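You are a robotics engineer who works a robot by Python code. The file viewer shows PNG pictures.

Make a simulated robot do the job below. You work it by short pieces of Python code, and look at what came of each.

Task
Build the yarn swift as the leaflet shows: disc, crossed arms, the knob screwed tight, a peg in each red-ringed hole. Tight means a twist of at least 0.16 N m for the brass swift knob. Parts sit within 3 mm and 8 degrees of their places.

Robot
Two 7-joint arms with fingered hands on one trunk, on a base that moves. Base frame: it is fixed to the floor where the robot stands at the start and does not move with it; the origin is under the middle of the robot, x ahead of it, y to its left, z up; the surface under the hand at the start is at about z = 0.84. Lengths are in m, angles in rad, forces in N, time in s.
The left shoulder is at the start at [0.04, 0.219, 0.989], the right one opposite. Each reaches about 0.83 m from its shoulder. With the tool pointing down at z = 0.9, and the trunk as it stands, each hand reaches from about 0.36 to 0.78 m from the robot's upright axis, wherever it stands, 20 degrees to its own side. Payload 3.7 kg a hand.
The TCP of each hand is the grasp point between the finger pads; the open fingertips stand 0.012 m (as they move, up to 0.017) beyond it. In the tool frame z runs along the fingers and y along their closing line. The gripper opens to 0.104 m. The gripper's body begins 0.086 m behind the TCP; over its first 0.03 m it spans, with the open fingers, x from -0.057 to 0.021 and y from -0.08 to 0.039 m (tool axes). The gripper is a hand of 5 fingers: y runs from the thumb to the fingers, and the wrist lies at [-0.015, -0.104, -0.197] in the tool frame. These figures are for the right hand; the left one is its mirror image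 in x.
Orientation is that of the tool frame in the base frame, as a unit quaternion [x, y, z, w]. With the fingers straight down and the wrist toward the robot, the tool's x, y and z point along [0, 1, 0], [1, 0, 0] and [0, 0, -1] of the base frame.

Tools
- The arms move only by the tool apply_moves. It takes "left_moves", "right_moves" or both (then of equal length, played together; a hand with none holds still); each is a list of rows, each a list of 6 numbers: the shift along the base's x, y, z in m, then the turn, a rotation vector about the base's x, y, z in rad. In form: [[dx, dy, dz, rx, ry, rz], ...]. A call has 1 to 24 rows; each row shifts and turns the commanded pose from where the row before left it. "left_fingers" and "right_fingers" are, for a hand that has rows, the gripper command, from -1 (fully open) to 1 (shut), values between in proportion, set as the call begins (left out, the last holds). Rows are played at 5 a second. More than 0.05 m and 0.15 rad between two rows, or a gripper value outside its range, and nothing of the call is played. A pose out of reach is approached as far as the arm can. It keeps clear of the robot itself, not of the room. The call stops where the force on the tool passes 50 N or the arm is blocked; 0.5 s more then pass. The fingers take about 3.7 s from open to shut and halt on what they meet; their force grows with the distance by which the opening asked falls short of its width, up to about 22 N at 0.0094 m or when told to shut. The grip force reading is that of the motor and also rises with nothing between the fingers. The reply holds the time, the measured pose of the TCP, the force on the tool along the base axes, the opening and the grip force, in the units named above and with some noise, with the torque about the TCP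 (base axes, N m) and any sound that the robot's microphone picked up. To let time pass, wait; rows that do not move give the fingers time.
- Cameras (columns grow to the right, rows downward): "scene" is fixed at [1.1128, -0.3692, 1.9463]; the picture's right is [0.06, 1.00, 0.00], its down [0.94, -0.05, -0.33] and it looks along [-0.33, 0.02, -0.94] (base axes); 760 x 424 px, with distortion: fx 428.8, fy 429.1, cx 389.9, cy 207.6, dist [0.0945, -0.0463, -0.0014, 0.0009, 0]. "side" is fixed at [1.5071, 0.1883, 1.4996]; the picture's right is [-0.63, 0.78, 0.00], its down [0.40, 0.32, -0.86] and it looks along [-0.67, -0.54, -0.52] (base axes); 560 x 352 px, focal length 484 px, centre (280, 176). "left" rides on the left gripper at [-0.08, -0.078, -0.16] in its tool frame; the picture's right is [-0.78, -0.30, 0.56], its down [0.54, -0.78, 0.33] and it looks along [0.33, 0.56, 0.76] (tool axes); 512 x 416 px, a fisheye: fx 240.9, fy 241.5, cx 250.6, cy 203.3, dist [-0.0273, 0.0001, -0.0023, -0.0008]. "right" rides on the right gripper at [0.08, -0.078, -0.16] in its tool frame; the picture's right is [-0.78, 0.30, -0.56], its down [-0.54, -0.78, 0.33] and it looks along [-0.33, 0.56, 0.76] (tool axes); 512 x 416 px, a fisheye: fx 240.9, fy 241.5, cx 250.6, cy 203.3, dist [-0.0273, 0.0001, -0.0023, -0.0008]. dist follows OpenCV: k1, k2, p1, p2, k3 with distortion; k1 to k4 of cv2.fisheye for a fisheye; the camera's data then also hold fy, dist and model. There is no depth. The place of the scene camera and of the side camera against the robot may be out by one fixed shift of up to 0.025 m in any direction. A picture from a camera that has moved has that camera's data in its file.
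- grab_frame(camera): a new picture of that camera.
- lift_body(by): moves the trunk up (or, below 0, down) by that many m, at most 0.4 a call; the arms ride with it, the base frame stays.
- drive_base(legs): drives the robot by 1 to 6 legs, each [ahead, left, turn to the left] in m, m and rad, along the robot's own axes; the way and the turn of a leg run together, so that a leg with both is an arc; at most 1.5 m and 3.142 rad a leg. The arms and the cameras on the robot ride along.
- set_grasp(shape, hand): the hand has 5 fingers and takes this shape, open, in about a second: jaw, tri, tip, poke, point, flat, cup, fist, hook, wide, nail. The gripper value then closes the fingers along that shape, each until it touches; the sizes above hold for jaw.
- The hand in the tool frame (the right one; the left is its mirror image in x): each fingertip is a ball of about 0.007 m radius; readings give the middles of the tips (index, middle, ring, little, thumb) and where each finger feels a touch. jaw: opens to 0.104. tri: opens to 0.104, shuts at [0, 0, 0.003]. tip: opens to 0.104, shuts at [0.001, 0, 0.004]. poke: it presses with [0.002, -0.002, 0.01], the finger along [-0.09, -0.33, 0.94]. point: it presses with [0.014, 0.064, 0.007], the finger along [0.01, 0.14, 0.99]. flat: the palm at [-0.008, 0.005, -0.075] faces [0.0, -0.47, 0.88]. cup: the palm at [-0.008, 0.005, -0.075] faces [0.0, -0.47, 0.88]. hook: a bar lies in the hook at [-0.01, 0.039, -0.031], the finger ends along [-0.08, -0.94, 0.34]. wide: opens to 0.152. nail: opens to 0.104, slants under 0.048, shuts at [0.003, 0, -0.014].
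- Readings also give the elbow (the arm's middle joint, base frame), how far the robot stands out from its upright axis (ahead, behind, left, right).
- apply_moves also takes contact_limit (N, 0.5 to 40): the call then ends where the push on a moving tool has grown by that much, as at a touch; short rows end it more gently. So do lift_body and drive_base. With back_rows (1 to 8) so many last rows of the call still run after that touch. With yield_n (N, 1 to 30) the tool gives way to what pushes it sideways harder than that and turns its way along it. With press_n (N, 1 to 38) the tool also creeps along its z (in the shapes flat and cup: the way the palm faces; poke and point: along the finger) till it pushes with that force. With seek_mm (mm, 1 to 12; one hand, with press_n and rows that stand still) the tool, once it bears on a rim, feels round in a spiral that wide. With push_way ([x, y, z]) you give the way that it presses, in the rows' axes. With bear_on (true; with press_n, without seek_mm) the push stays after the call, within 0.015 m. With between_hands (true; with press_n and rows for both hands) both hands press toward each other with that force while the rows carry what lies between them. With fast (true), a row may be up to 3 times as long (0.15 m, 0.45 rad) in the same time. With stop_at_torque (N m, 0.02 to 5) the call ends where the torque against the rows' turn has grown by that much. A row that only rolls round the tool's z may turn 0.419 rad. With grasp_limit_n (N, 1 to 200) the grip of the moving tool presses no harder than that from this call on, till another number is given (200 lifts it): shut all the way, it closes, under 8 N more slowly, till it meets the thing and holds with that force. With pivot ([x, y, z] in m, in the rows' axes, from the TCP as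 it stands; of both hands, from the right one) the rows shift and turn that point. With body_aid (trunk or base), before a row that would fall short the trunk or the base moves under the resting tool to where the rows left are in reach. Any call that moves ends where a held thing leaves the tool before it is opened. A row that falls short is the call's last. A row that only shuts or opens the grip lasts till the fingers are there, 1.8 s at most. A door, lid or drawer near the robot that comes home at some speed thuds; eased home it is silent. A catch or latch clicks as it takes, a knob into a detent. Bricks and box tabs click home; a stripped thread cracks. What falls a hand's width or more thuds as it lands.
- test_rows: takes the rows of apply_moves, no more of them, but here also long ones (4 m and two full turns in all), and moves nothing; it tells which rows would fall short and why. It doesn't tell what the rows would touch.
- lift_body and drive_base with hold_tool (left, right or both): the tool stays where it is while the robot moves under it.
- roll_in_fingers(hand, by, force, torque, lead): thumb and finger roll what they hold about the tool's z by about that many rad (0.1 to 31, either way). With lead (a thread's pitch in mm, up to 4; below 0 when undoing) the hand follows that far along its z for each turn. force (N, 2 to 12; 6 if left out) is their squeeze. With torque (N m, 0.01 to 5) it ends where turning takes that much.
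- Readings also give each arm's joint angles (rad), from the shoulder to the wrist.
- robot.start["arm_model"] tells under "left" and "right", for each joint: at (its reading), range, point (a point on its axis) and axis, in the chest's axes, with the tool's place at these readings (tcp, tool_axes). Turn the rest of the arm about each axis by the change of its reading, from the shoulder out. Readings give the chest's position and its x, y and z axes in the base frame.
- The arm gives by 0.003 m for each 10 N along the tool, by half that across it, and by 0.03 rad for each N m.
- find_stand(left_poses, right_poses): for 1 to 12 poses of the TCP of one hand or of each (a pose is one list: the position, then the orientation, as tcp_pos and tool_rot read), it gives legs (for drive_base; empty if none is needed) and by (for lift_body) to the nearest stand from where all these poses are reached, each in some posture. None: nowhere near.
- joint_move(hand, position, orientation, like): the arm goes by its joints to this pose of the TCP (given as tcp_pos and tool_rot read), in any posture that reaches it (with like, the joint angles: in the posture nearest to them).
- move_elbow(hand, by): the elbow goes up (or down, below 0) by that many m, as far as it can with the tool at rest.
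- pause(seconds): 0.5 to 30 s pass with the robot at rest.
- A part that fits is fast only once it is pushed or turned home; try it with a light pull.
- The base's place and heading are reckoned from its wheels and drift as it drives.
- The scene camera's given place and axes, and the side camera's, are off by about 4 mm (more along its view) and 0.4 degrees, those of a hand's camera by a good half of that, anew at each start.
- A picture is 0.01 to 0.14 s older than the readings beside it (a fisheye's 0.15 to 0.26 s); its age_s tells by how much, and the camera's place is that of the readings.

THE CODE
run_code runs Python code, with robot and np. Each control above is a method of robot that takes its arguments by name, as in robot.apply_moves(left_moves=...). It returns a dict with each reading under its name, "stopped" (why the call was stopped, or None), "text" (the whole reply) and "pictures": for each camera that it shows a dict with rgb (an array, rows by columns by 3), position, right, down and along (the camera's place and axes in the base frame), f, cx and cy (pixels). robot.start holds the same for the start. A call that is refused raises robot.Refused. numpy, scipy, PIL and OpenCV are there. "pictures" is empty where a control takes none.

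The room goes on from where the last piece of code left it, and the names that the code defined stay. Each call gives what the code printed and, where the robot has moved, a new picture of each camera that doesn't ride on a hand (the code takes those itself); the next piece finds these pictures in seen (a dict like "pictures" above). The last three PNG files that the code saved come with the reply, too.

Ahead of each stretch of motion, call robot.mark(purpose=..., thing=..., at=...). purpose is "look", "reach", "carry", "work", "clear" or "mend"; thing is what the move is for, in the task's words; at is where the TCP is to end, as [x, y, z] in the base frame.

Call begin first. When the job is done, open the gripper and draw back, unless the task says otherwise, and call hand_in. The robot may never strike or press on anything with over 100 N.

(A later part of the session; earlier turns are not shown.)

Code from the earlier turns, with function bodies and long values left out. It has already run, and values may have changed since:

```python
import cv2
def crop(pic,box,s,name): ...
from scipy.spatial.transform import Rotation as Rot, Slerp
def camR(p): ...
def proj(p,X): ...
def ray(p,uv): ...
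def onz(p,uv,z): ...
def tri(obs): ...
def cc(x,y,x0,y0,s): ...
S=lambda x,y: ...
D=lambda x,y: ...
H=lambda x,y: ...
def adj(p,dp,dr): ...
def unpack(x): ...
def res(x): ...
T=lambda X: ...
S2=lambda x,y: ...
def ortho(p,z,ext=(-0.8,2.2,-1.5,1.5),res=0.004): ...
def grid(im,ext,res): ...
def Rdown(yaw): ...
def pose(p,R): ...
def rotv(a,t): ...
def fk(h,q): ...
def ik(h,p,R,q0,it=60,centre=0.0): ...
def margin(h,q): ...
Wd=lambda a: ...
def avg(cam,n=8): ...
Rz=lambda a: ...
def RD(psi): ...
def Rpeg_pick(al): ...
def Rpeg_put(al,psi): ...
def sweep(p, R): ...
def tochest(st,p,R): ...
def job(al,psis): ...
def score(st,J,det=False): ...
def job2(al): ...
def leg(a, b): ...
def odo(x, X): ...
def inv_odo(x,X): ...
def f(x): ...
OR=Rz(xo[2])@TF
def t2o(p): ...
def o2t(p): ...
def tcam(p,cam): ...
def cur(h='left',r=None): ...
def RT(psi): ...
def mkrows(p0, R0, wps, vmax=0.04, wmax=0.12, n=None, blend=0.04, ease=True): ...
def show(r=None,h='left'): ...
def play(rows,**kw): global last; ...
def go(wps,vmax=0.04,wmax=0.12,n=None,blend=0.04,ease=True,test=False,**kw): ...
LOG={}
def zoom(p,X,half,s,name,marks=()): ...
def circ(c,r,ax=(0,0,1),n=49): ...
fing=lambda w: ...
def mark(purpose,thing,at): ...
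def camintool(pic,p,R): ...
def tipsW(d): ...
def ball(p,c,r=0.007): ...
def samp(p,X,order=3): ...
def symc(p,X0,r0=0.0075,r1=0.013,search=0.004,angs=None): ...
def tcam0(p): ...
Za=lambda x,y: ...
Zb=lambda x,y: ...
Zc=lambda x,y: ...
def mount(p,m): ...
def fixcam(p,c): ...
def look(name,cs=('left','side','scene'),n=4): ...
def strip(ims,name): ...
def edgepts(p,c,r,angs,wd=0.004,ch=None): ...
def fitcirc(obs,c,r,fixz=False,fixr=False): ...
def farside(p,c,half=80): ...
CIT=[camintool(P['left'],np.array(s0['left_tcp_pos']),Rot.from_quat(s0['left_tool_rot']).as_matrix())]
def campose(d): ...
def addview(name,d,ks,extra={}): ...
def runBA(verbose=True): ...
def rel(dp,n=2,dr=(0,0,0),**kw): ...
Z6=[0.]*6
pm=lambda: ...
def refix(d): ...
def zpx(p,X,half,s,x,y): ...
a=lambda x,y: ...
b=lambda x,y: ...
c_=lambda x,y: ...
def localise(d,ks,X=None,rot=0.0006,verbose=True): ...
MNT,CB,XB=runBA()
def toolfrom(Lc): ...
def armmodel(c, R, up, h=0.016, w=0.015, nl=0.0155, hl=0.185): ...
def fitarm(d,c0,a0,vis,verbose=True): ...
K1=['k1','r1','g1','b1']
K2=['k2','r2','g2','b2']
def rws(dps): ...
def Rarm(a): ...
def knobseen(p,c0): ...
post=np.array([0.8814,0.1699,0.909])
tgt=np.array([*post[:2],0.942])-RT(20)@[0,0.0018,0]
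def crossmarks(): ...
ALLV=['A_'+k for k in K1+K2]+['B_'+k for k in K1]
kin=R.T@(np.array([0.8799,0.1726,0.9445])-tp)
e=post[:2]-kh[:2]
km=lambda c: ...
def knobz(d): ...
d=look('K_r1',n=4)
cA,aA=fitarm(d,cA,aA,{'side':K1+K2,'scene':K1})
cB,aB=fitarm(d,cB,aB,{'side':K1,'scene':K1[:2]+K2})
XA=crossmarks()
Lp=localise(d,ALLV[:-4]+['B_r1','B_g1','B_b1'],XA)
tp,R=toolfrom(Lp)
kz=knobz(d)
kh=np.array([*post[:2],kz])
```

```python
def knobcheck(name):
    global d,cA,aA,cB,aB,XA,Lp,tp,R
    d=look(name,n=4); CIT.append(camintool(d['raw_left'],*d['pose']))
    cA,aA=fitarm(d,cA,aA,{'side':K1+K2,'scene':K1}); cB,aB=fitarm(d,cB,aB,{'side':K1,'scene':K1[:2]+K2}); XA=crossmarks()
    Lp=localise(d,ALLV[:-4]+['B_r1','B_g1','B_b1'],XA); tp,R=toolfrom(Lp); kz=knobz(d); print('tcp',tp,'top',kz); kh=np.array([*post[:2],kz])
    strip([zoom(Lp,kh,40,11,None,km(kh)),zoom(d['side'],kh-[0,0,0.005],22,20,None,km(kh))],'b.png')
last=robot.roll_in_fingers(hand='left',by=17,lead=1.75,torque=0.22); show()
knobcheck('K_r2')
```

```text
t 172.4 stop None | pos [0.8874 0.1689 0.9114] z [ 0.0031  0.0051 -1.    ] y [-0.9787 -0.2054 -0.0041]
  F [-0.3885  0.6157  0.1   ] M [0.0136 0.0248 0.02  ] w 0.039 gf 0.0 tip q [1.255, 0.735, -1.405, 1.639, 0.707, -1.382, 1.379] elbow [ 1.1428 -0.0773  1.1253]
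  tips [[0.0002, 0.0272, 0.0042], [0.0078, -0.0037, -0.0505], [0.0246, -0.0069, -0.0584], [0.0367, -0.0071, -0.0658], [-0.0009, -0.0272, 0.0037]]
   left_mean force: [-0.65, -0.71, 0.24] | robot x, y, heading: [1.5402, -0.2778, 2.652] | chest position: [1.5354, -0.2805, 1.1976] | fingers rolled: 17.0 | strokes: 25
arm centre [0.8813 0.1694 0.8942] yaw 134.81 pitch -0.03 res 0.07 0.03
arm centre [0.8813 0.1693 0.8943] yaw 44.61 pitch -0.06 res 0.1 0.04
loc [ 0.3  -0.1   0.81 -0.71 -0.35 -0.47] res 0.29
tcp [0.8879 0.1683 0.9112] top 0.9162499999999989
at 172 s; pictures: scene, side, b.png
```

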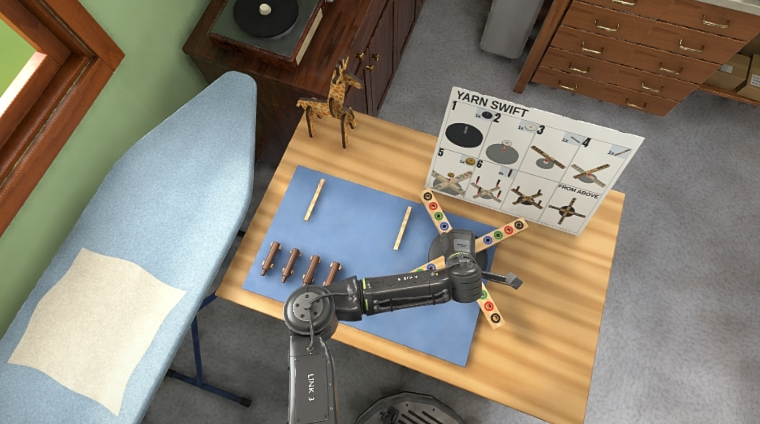

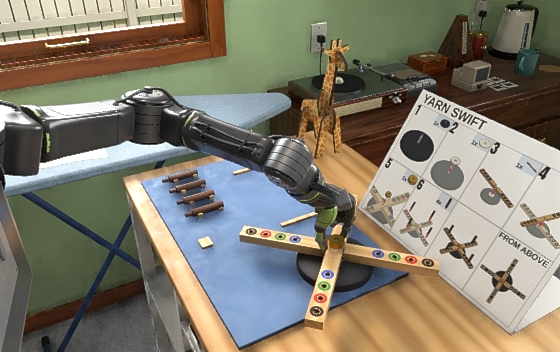

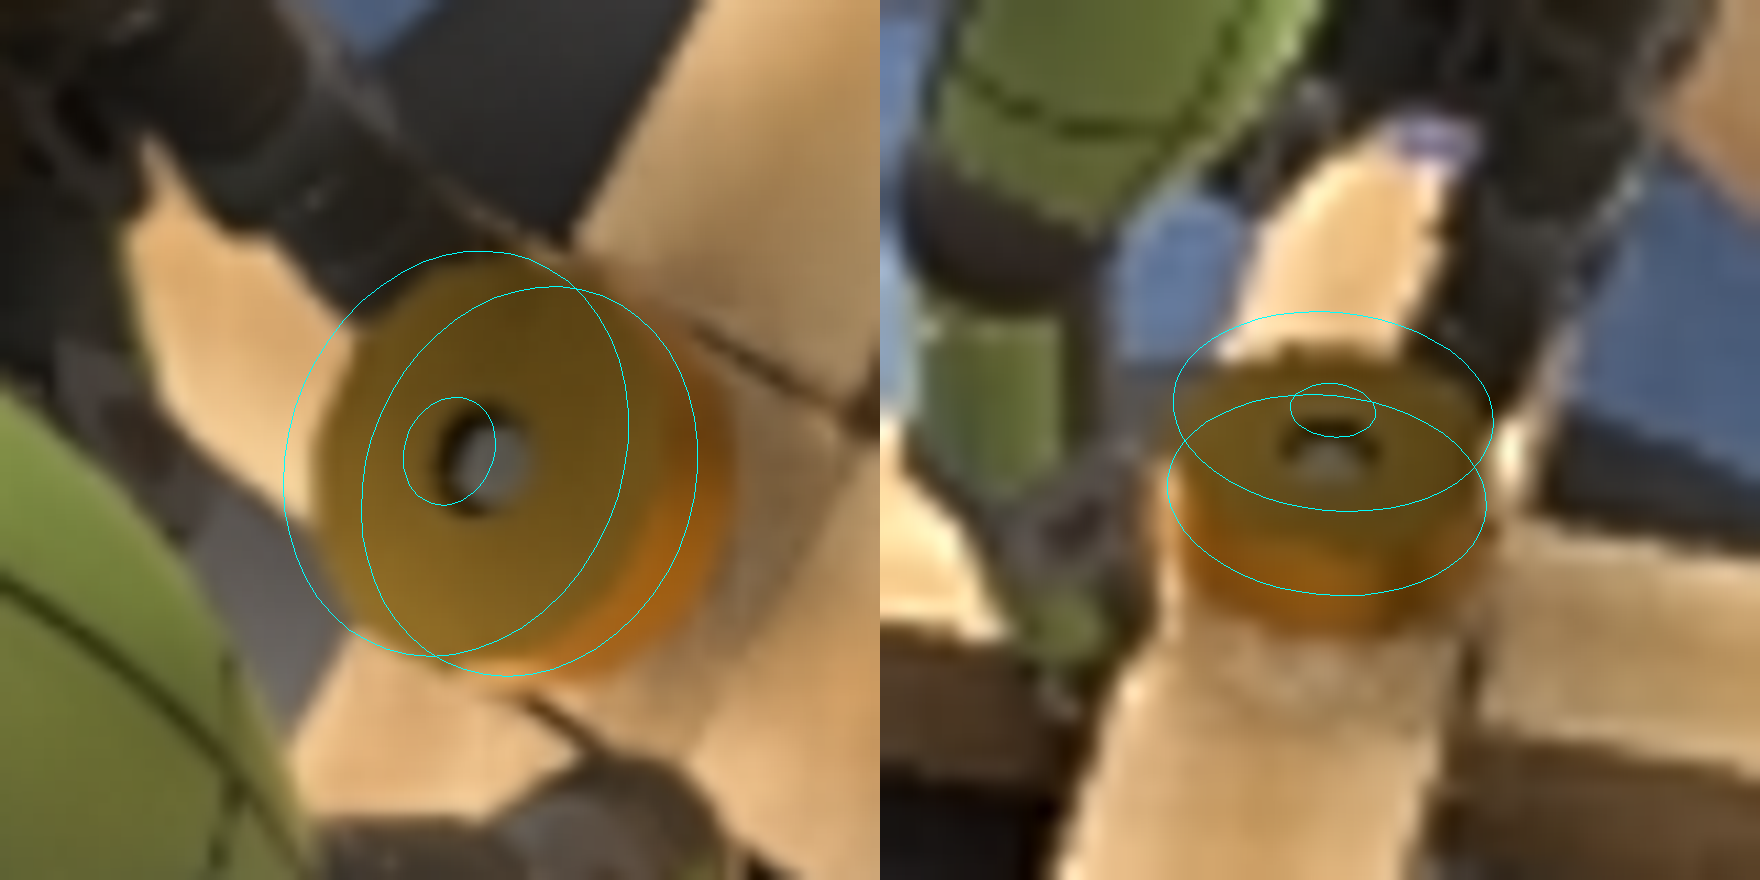

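```python
print(last['text'])
dp=np.array([0.8812,0.1695,0.9097])-R@[0,0.0005,0]-tp; print(dp)
rel(dp,2)
last=robot.roll_in_fingers(hand='left',by=10,lead=1.25); show(); print(last['text'].split('chest axes')[1])
def knobz(d):
    p=d['side']; c=np.array([*cA[:2],0.911]); o=[]
    for p in(d['side'],d['L']):
        best=[]
        for z in np.arange(0.906,0.921,0.00025):
            c=np.array([*cA[:2],z]); a=np.radians(farside(p,c,15)); e=np.stack([np.cos(a),np.sin(a),0*a],1)
            best.append(((samp(p,c+e*0.014)-samp(p,c+e*0.017)).sum(),z))
        o.append(min(best)[1])
    print(o); return float(np.mean(o))
for k in('K_on','K_r1','K_r2'): knobz(LOG[k])
knobcheck('K_r3')
```

```text
t: 172.4
left_tcp_pos: [0.9168, -0.2088, 0.9114]
left_tool_rot: [-0.679, 0.734, 0.0, 0.003]
left_wrist_force: [-0.2, 0.7, 0.1]
left_mean force: [-0.65, -0.71, 0.24]
left_wrist_torque: [0.02, 0.02, 0.02]
left_grip_width: 0.039
left_grip_force: 0.0
left_shape: tip
left_fingertips: [[0.0002, 0.0272, 0.0042], [0.0078, -0.0037, -0.0505], [0.0246, -0.0069, -0.0584], [0.0367, -0.0071, -0.0658], [-0.0009, -0.0272, 0.0037]]
left_joint angles: [1.255, 0.735, -1.405, 1.639, 0.707, -1.382, 1.379]
left_elbow: [1.0928, -0.5169, 1.1253]
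right_tcp_pos: [1.3841, 0.2723, 0.8595]
right_tool_rot: [-0.514, 0.858, -0.002, 0.0]
right_wrist_force: [0.5, 0.4, 0.2]
right_mean force: [0.07, -0.05, 0.02]
right_wrist_torque: [0.01, 0.0, 0.01]
right_grip_width: 0.104
right_grip_force: 0.1
right_shape: jaw
right_fingertips: [[0.006, 0.0574, 0.0027], [-0.0108, 0.0582, 0.0046], [-0.0284, 0.0598, -0.0008], [-0.0432, 0.0569, -0.0195], [-0.0002, -0.0592, 0.0014]]
right_joint angles: [1.094, 1.593, -1.606, 2.035, -2.344, 0.595, -2.274]
right_elbow: [1.7427, 0.215, 1.19]
trunk travel left (down, up): [-0.436, 0.036]
robot x, y, heading: [1.5402, -0.2778, 2.652]
stands out: [0.63, 0.318, 0.487, 0.601]
chest position: [1.5354, -0.2805, 1.1976]
chest axes: [[-0.8815, 0.4722, -0.0019], [-0.4722, -0.8815, 0.001], [-0.0012, 0.0017, 1.0]]
fingers rolled: 17.0
strokes: 25
[-0.0062  0.0013 -0.0014]
t 173.2 stop None | pos [0.8813 0.1685 0.9103] z [ 0.0031  0.0051 -1.    ] y [-0.9787 -0.2054 -0.0041]
  F [-0.0679 -0.1241 -0.6   ] M [ 0.0028 -0.0096 -0.04  ] w 0.0395 gf 0.0 tip q [1.255, 0.721, -1.403, 1.607, 0.709, -1.37, 1.365] elbow [ 1.1416 -0.0758  1.1256]
  tips [[0.0002, 0.0272, 0.0042], [0.0093, -0.0039, -0.0478], [0.0248, -0.0071, -0.0557], [0.0365, -0.0074, -0.0621], [0.0004, -0.0269, 0.0032]]
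   left joints allow a turn about the tool's z of: [2.269, -1.745] | robot x, y, heading: [1.5402, -0.2778, 2.652] | chest position: [1.5354, -0.2804, 1.1976]
t 211.2 stop the grip shut on nothing | pos [0.8907 0.19   0.9098] z [ 0.0144 -0.0012 -0.9999] y [-0.9982  0.0579 -0.0144]
  F [0.5712 0.8965 0.1   ] M [ 0.018 -0.026 -0.01 ] w 0.0003 gf 4.0 tip q [1.114, 0.717, -1.199, 1.641, 0.696, -1.307, 1.045] elbow [ 1.1542 -0.0793  1.0969]
  tips [[-0.002, 0.007, 0.0049], [0.0087, -0.0018, -0.058], [0.0249, -0.0052, -0.0649], [0.0362, -0.0062, -0.0697], [0.0006, -0.0037, 0.0028]]
   left_mean force: [0.47, 1.18, 0.17] | robot x, y, heading: [1.5402, -0.2778, 2.652] | chest position: [1.5357, -0.2804, 1.1976] | fingers rolled: 4.416 | strokes: 6 | stopped: the grip shut on nothing
: [[-0.8815, 0.4722, -0.0016], [-0.4722, -0.8815, 0.0012], [-0.0009, 0.0018, 1.0]]
fingers rolled: 4.416
strokes: 6
stopped: the grip shut on nothing
[np.float64(0.9159999999999989), np.float64(0.915749999999999)]
[np.float64(0.9144999999999991), np.float64(0.9142499999999991)]
[np.float64(0.9117499999999994), np.float64(0.9114999999999994)]
arm centre [0.8813 0.1691 0.8942] yaw 134.76 pitch -0.01 res 1.96 0.4
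arm centre [0.8813 0.1691 0.8944] yaw 44.58 pitch -0.09 res 0.1 0.04
loc [ 0.26 -0.31  0.15 -0.5  -0.37 -0.09] res 0.23
[np.float64(0.9119999999999994), np.float64(0.9209999999999984)]
tcp [0.8903 0.1892 0.9107] top 0.9164999999999989
at 211 s; pictures: scene, side, b.png
```

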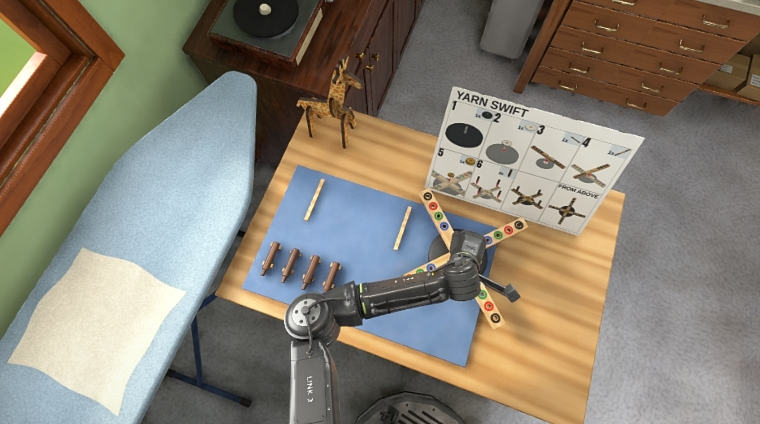

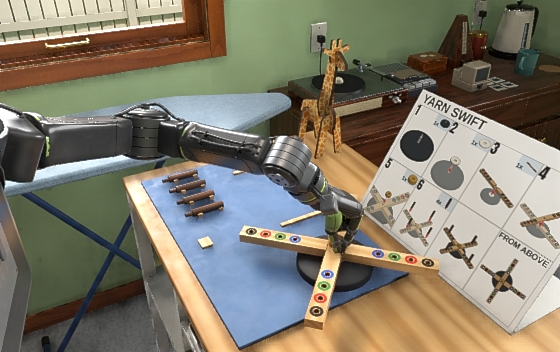

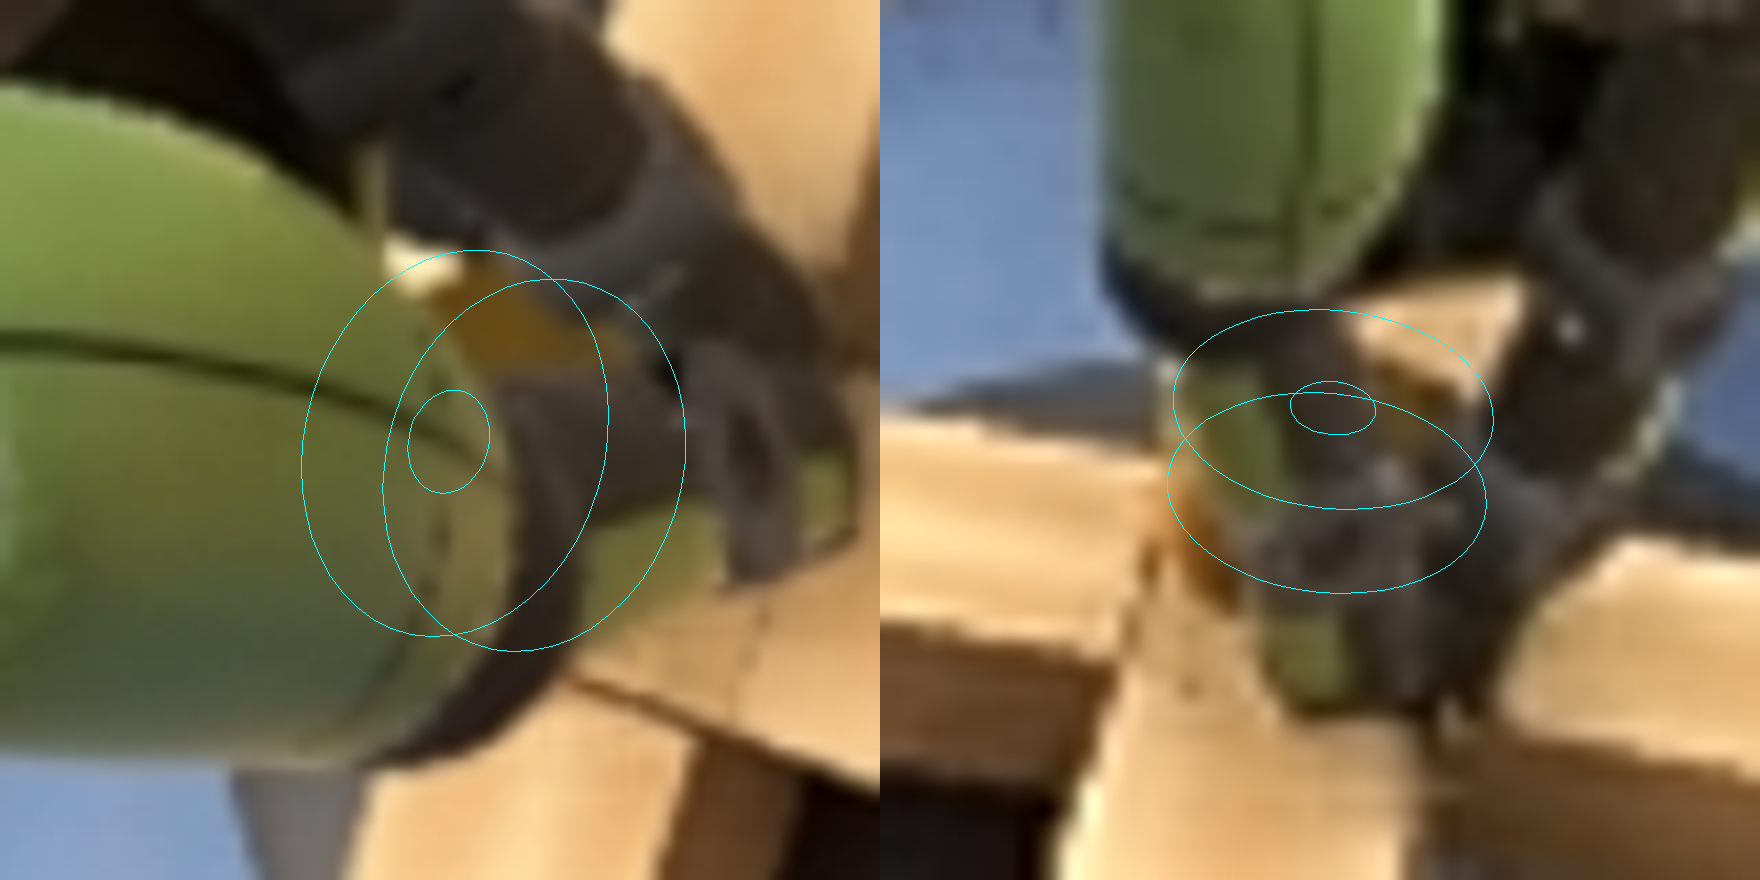

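```python
post=np.array([0.8812,0.1692,0.909])
ctr=np.array([0,-0.0022,0])
mark('mend','knob',np.array([*post[:2],0.9095])-RT(40)@ctr)
p,R=cur()
go([([p[0]-0.002,p[1]-0.002,0.93],RT(5)),(np.array([*post[:2],0.935])-RT(40)@ctr,RT(40))],vmax=0.02,wmax=0.13,blend=0.01,left_fingers=fing(0.05))
last=robot.set_grasp(shape='tri',hand='left')
d=look('K_r4',n=4); CIT.append(camintool(d['raw_left'],*d['pose']))
zoom(d['left'],(256,208),(256,208),2.5,'a.png',list(XA.values()))
```

```text
t 213.2 stop None | pos [0.8783 0.1666 0.9365] z [-0.0002  0.0063 -1.    ] y [-0.768  -0.6404 -0.0039]
  F [-0.0117 -0.316   0.    ] M [-0.0096 -0.0028  0.02  ] w 0.0498 gf 0.1 tip q [1.168, 0.538, -1.154, 1.484, 0.553, -1.798, 1.621] elbow [ 1.1312 -0.0235  1.0948]
  tips [[0.0003, 0.0319, 0.0032], [0.0082, -0.0032, -0.047], [0.0246, -0.0076, -0.0563], [0.035, -0.0085, -0.0622], [0.0002, -0.0328, 0.0026]]
   left joints allow a turn about the tool's z of: [2.793, -1.396] | robot x, y, heading: [1.5402, -0.2778, 2.652] | chest position: [1.5355, -0.2802, 1.1977]
a.png origin 0 0 scale 2.5
at 214 s; pictures: scene, side, a.png
```

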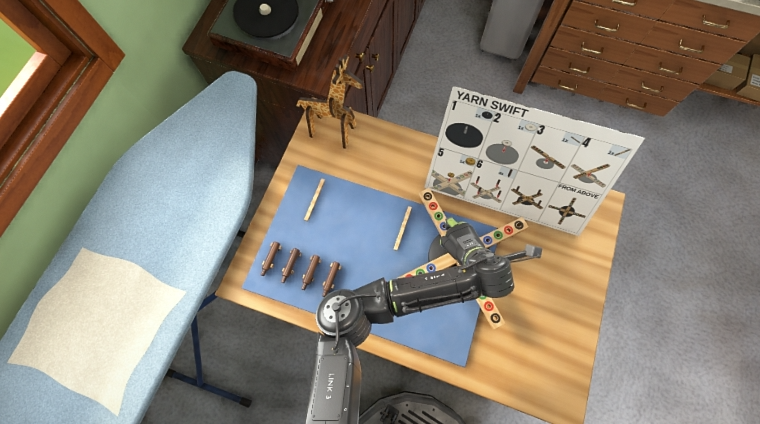

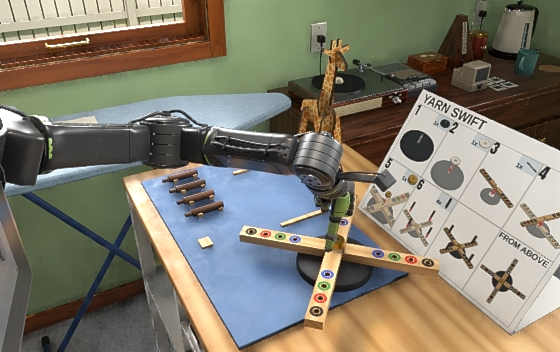

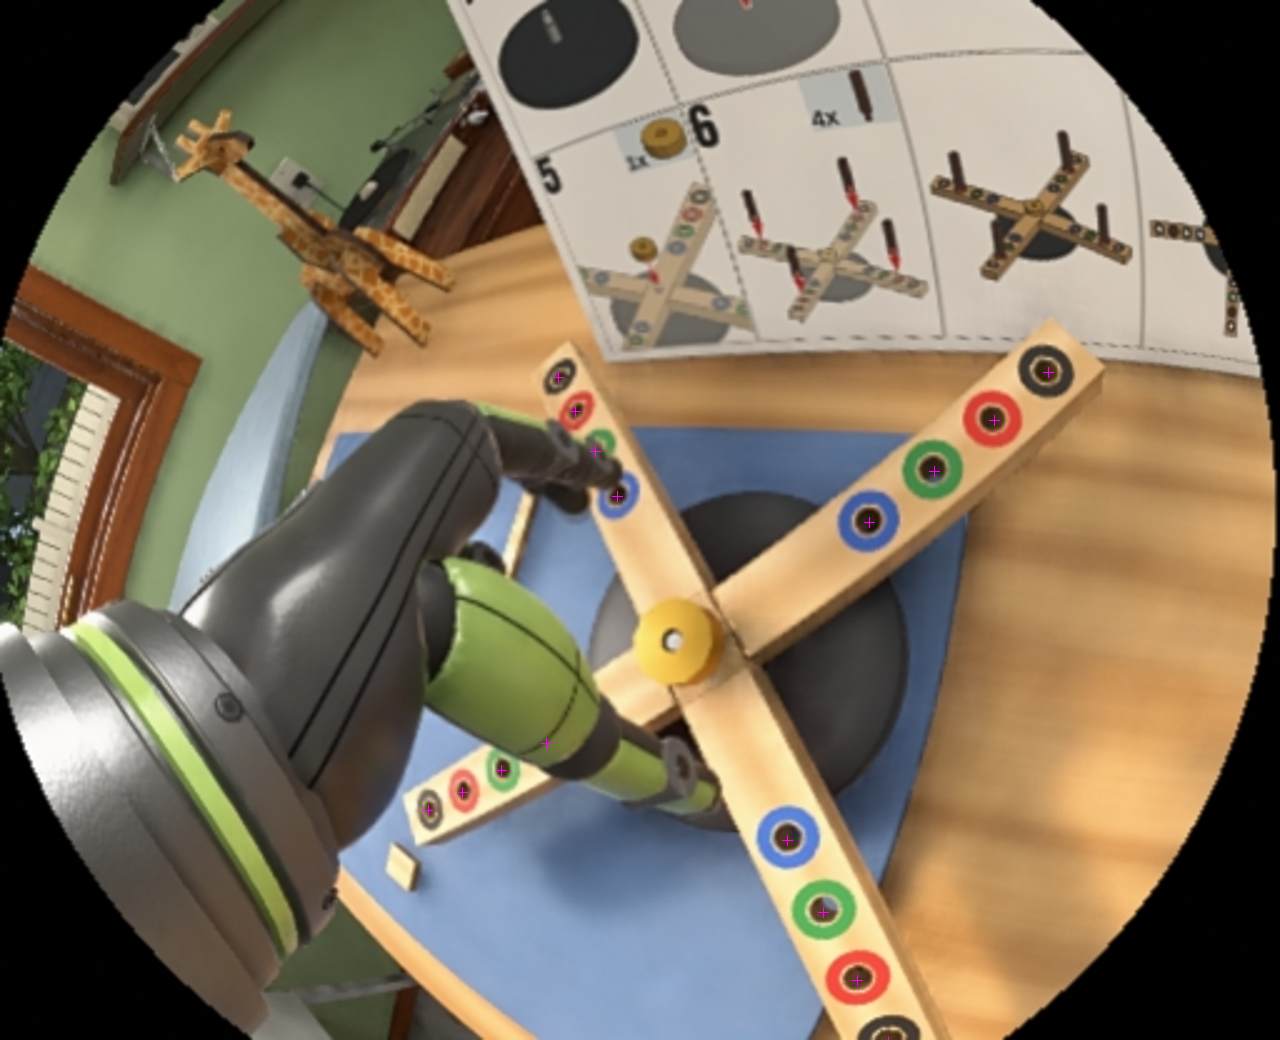

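```python
V40=['A_k1','A_r1','A_g1','A_b1','A_k2','A_r2','B_r1','B_g1','B_b1','B_k2','B_r2']
Lp=localise(d,V40,XA); tp,R=toolfrom(Lp); knobz(d); print(tp)
kh=np.array([*post[:2],0.9105]); strip([zoom(Lp,kh,30,14,None,km(kh)),zoom(Lp,kh,30,14,None)],'a.png')
dp=np.array([*post[:2],0.9092])-RT(40)@ctr-tp; print(dp)
mark('work','knob',tp+dp)
rel(dp,8,dr=Rot.from_matrix(RT(40)@R.T).as_rotvec(),left_fingers=fing(0.04))
play([Z6],left_fingers=1.0,grasp_limit_n=20)
```

```text
loc [ 0.79  0.99  0.31 -2.21 -0.17 -1.13] res 0.24
[np.float64(0.9119999999999994), np.float64(0.90675)]
[0.8788 0.1677 0.9358]
[ 0.0007  0.0001 -0.0266]
t 216.5 stop None | pos [0.8793 0.1661 0.9088] z [ 0.0027 -0.005  -1.    ] y [-0.7616 -0.648   0.0012]
  F [-0.2318 -0.2762  0.5   ] M [-0.0124  0.0068 -0.02  ] w 0.0409 gf 0.1 tri q [1.126, 0.524, -1.171, 1.456, 0.52, -1.765, 1.639] elbow [ 1.135  -0.019   1.0839]
  tips [[-0.0081, 0.0271, 0.0039], [0.0098, 0.0273, 0.0035], [0.0251, -0.0068, -0.055], [0.0364, -0.0078, -0.0625], [-0.0004, -0.0275, 0.0029]]
   left joints allow a turn about the tool's z of: [2.793, -1.222] | robot x, y, heading: [1.5402, -0.2778, 2.652] | chest position: [1.5354, -0.2802, 1.1977]
t 218.4 stop None | pos [0.8791 0.1662 0.9091] z [ 0.0027 -0.005  -1.    ] y [-0.7616 -0.648   0.0012]
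  F [ 0.0444 -0.508  -0.5   ] M [-0.0276  0.0232  0.05  ] w 0.0235 gf 14.9 tri q [1.126, 0.522, -1.171, 1.456, 0.52, -1.765, 1.639] elbow [ 1.1359 -0.0183  1.0842]
  tips [[-0.0091, 0.0145, 0.0045], [0.0087, 0.0138, 0.0039], [0.025, -0.0073, -0.0614], [0.0358, -0.0071, -0.0669], [-0.0004, -0.0248, 0.0034]]
   left_mean force: [-0.14, -0.37, 0.02] | left_touch: [[-0.007, 0.01, 0.0044], [0.0077, 0.0098, 0.0037], -, -, [0.0014, -0.0195, 0.0022]] | left joints allow a turn about the tool's z of: [2.793, -1.222] | robot x, y, heading: [1.5402, -0.2778, 2.652] | chest position: [1.5355, -0.2804, 1.1977]
at 218 s; pictures: scene, side, a.png
```

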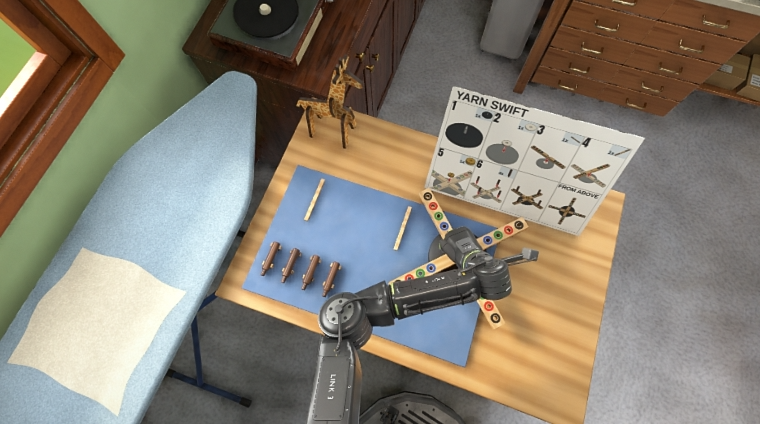

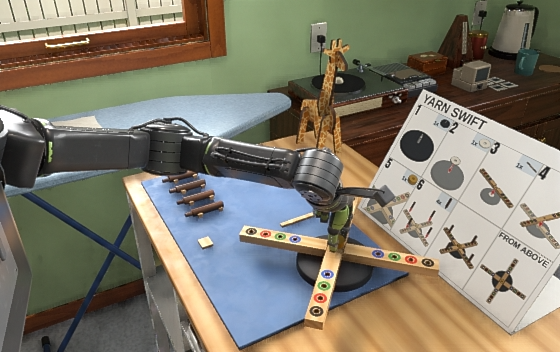

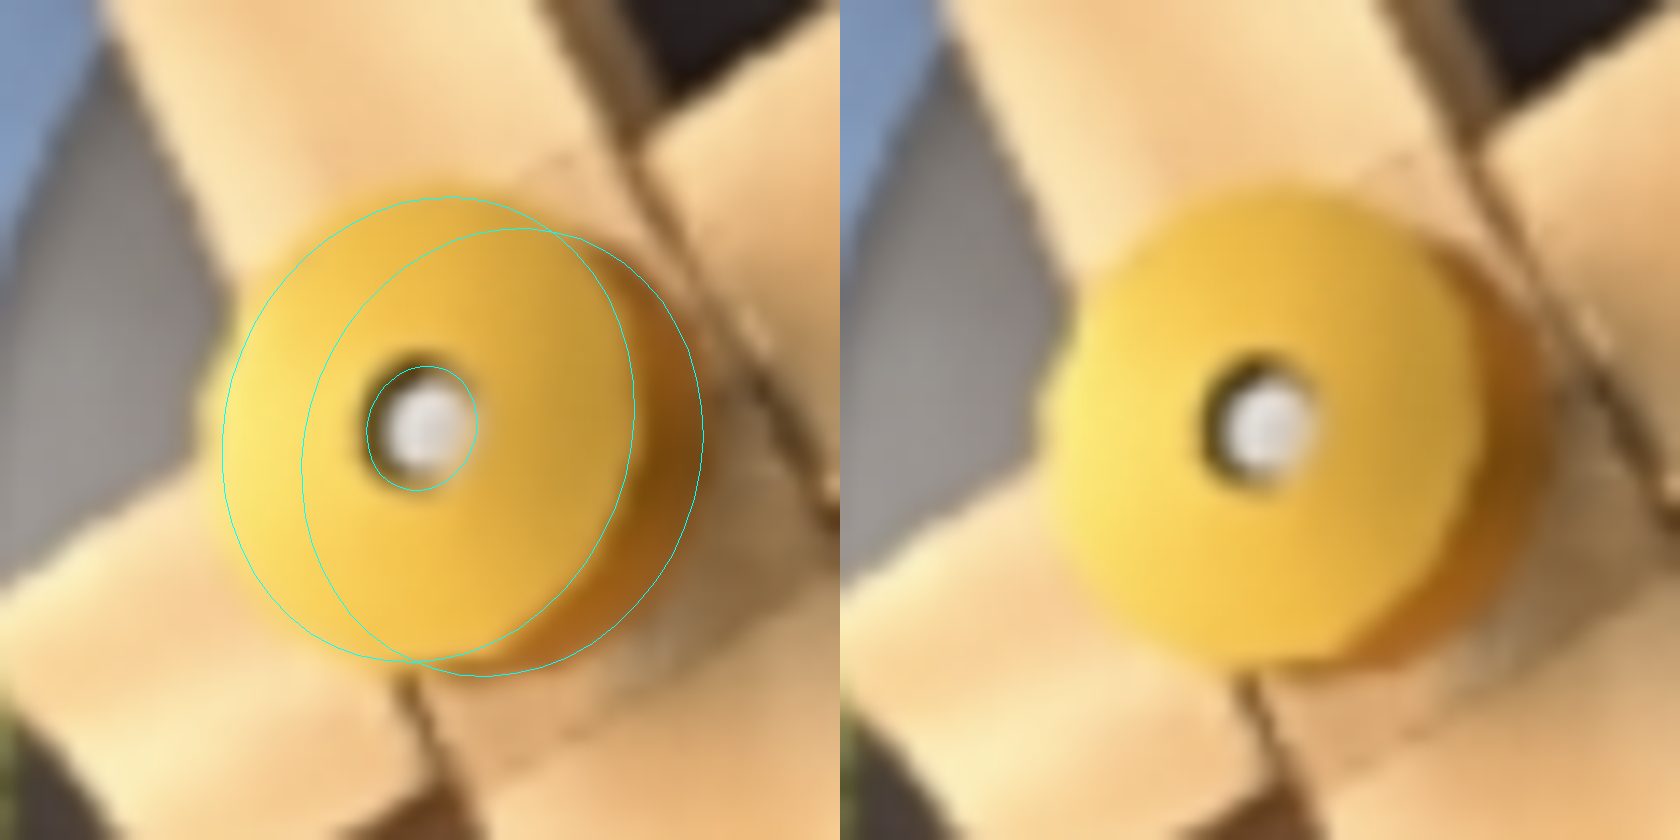

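```python
def piv(c=(0.0003,-0.004,0)): return [float(v) for v in OR@(cur()[1]@np.array(c))]
rows=rws([[0,0,0,0,0,-0.05]]+[[0,0,-0.00002,0,0,-0.11]]*21)
print(robot.test_rows(left_moves=rows)['text'])
play(rows,stop_at_torque=0.1,pivot=piv())
d=look('K_t1',n=4); zoom(d['left'],(256,208),(256,208),2.5,'a.png',list(XA.values()))
```

```text
every row is in reach
left fingertips at the last pose, as now bent (base frame): [[0.923, -0.197, 0.905], [0.906, -0.191, 0.905], [0.883, -0.205, 0.97], [0.873, -0.201, 0.976], [0.9, -0.231, 0.906]]
t 219.8 stop stopped in row 4 (left hand): the torque grew by the amount asked; the commanded pose is now the measured one | pos [0.879  0.1654 0.9105] z [ 0.003  -0.0079 -1.    ] y [-0.9009 -0.4339  0.0007]
  F [ 2.1183 -2.6101 -0.4   ] M [-0.0136 -0.0248  0.14  ] w 0.0208 gf 20.0 tri q [1.108, 0.609, -1.171, 1.545, 0.546, -1.614, 1.445] elbow [ 1.1434 -0.0472  1.0879]
  tips [[-0.0077, 0.015, 0.0045], [0.0081, 0.0121, 0.0033], [0.0251, -0.0042, -0.0662], [0.0369, -0.0063, -0.0709], [-0.0019, -0.0249, 0.0027]]
   left_touch: [[-0.0079, 0.011, 0.0042], [0.0058, 0.0081, 0.0033], -, -, [-0.0033, -0.0205, 0.0026]] | left joints allow a turn about the tool's z of: [2.443, -1.571] | robot x, y, heading: [1.5402, -0.2778, 2.652] | chest position: [1.5345, -0.2808, 1.1979] | stopped in row 4 (left hand): the torque grew by the amount asked; the commanded pose is now the measured one
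a.png origin 0 0 scale 2.5
at 220 s; pictures: scene, side, a.png
```

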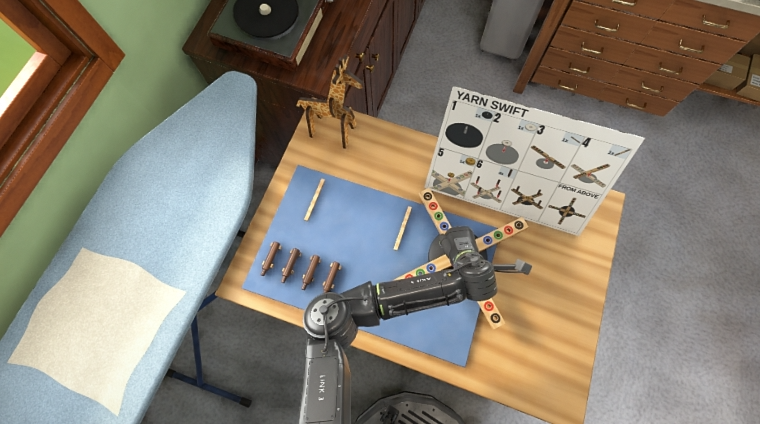

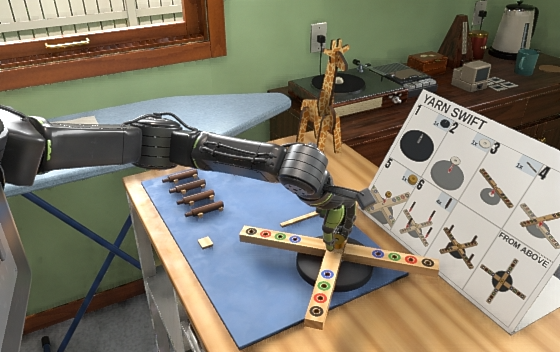

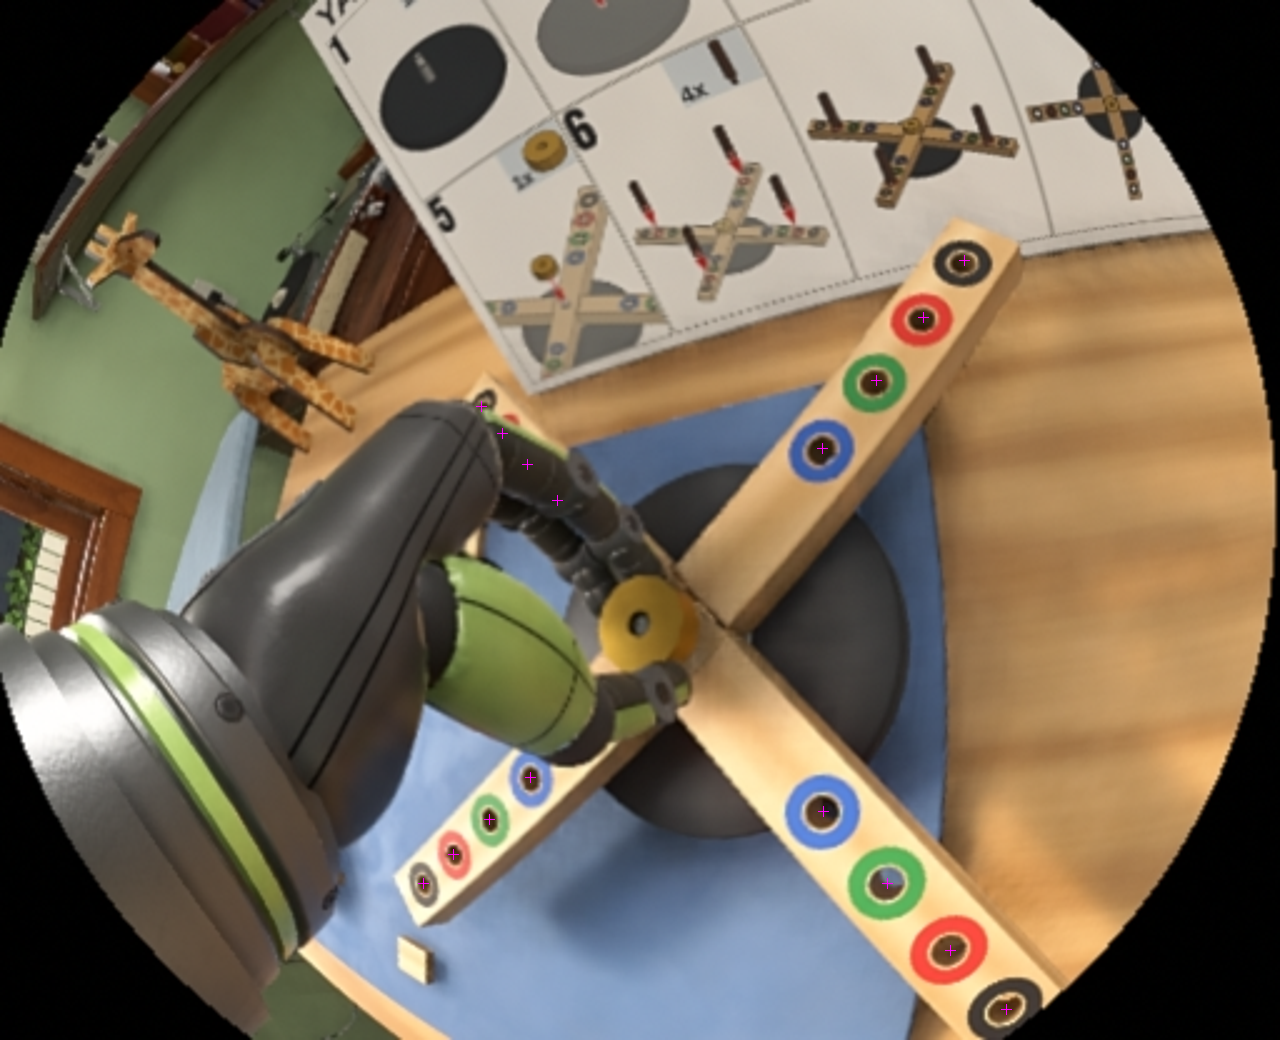

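```python
rows=rws([[0.00005,-0.00005,0,0,0,-0.035]]*14)
play(rows,stop_at_torque=0.1,pivot=piv((-0.001,-0.0045,0)))
d=look('K_t2',n=4)
cA,aA=fitarm(d,cA,aA,{'side':K1+K2,'scene':K1})
```

```text
t 220.9 stop stopped in row 3 (left hand): the torque grew by the amount asked; the commanded pose is now the measured one | pos [0.8791 0.1652 0.9105] z [ 0.0046 -0.0089 -0.9999] y [-0.9241 -0.3822 -0.0009]
  F [ 1.6455 -1.7065  0.6   ] M [0.0192 0.0056 0.19  ] w 0.0208 gf 20.0 tri q [1.105, 0.628, -1.169, 1.562, 0.553, -1.58, 1.398] elbow [ 1.144  -0.0519  1.0871]
  tips [[-0.0077, 0.015, 0.0045], [0.0089, 0.0119, 0.0022], [0.0251, -0.0042, -0.0662], [0.0369, -0.0063, -0.0709], [-0.0005, -0.0242, 0.003]]
   left_touch: [[-0.0077, 0.0108, 0.0043], [0.007, 0.0077, 0.003], -, -, [-0.001, -0.0202, 0.0031]] | left joints allow a turn about the tool's z of: [2.443, -1.571] | robot x, y, heading: [1.5402, -0.2778, 2.652] | chest position: [1.5343, -0.2806, 1.1979] | stopped in row 3 (left hand): the torque grew by the amount asked; the commanded pose is now the measured one
arm centre [0.8813 0.1692 0.8942] yaw 134.78 pitch -0.05 res 0.07 0.03
at 221 s; pictures: scene, side
```

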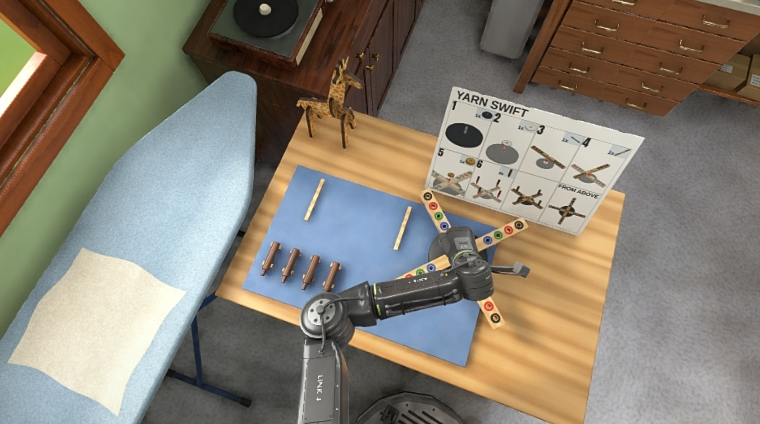

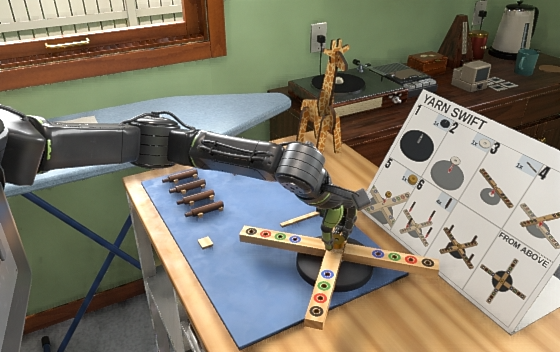

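```python
rows=rws([[0.0001,-0.0001,0,0,0,-0.02]]*4)+[Z6]*2
play(rows,stop_at_torque=0.14,pivot=piv((-0.0005,-0.0045,0)))
d=look('K_t3',n=4)
cA,aA=fitarm(d,cA,aA,{'side':K1+K2,'scene':K1})
```

```text
t 222.1 stop None | pos [0.8793 0.1655 0.9103] z [ 0.0024 -0.0126 -0.9999] y [-0.9506 -0.3106  0.0016]
  F [-0.8591 -0.9808  0.3   ] M [0.026 0.018 0.25 ] w 0.0203 gf 19.9 tri q [1.101, 0.649, -1.171, 1.581, 0.565, -1.536, 1.337] elbow [ 1.1435 -0.0588  1.0847]
  tips [[-0.0098, 0.0154, 0.0037], [0.0089, 0.0119, 0.0022], [0.0251, -0.0042, -0.0662], [0.0369, -0.0063, -0.0709], [-0.0002, -0.0235, 0.0027]]
   left_mean force: [-0.26, -0.54, 0.5] | left_touch: [[-0.0092, 0.0119, 0.0042], [0.0069, 0.008, 0.003], -, -, [-0.0005, -0.0193, 0.0034]] | left joints allow a turn about the tool's z of: [2.269, -1.571] | robot x, y, heading: [1.5402, -0.2778, 2.652] | chest position: [1.5334, -0.2795, 1.1978]
arm centre [0.8813 0.1692 0.8942] yaw 134.76 pitch -0.04 res 0.06 0.03
at 222 s; pictures: scene, side
```

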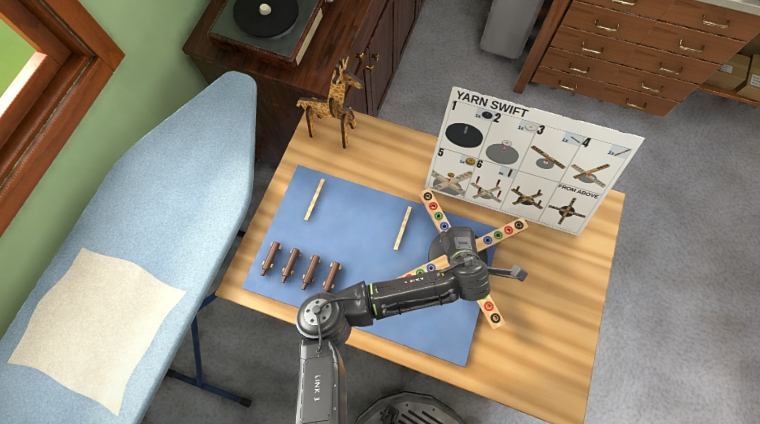

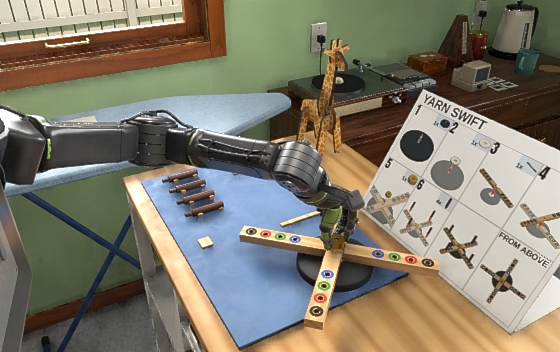

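```python
def rectify(p,c,half,res=0.00015,ax=((0,1,0),(1,0,0))):
    a=np.arange(-half[0],half[0],res); b=np.arange(-half[1],half[1],res); Bq,Aq=np.meshgrid(b,a,indexing='ij')
    X=np.array(c)+Aq[...,None]*np.array(ax[0])+Bq[...,None]*np.array(ax[1]); uv=proj(p,X.reshape(-1,3)).reshape(Aq.shape+(2,)).astype(np.float32)
    return cv2.remap(p['rgb'],uv[...,0],uv[...,1],cv2.INTER_CUBIC)
def pegmodel(top,ax,cam,rb=0.009,rt=0.005,lb=0.075,lt=0.016):
    top=np.array(top,float); ax=np.array(ax,float); s=np.cross(ax,top+ax*0.05-cam['position']); s/=np.linalg.norm(s)
    m=[circ(top,rb,ax),circ(top+ax*lb,rb,ax),circ(top+ax*(lb+lt),rt,ax)]
    for sg in(-1,1): m+=[np.linspace(top+sg*s*rb,top+sg*s*rb+ax*lb,10),np.linspace(top+sg*s*rt+ax*lb,top+sg*s*rt+ax*(lb+lt),4)]
    return m
Kh=adj(LOG['K_hi']['left'],np.array([0.0011,0.0011,0]),np.zeros(3))
PEG=[np.array([0.9915,-0.2825+0.055*i,0.856]) for i in range(4)]
e0=np.array([1.,0,0])
zoom(Kh,(345,365),(105,52),9,'a.png',sum([pegmodel(t,e0,Kh) for t in PEG],[]))
zoom(CB['Ld'],(185,322),(40,40),14,'b.png',sum([pegmodel(t,e0,CB['Ld']) for t in PEG],[]))
zoom(CB['side'],(192,193),(38,30),20,'c.png',sum([pegmodel(t,e0,CB['side']) for t in PEG],[]))
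```

```text
a.png origin 240 313 scale 9
b.png origin 145 282 scale 14
c.png origin 154 163 scale 20
at 222 s; pictures: a.png, b.png, c.png
```

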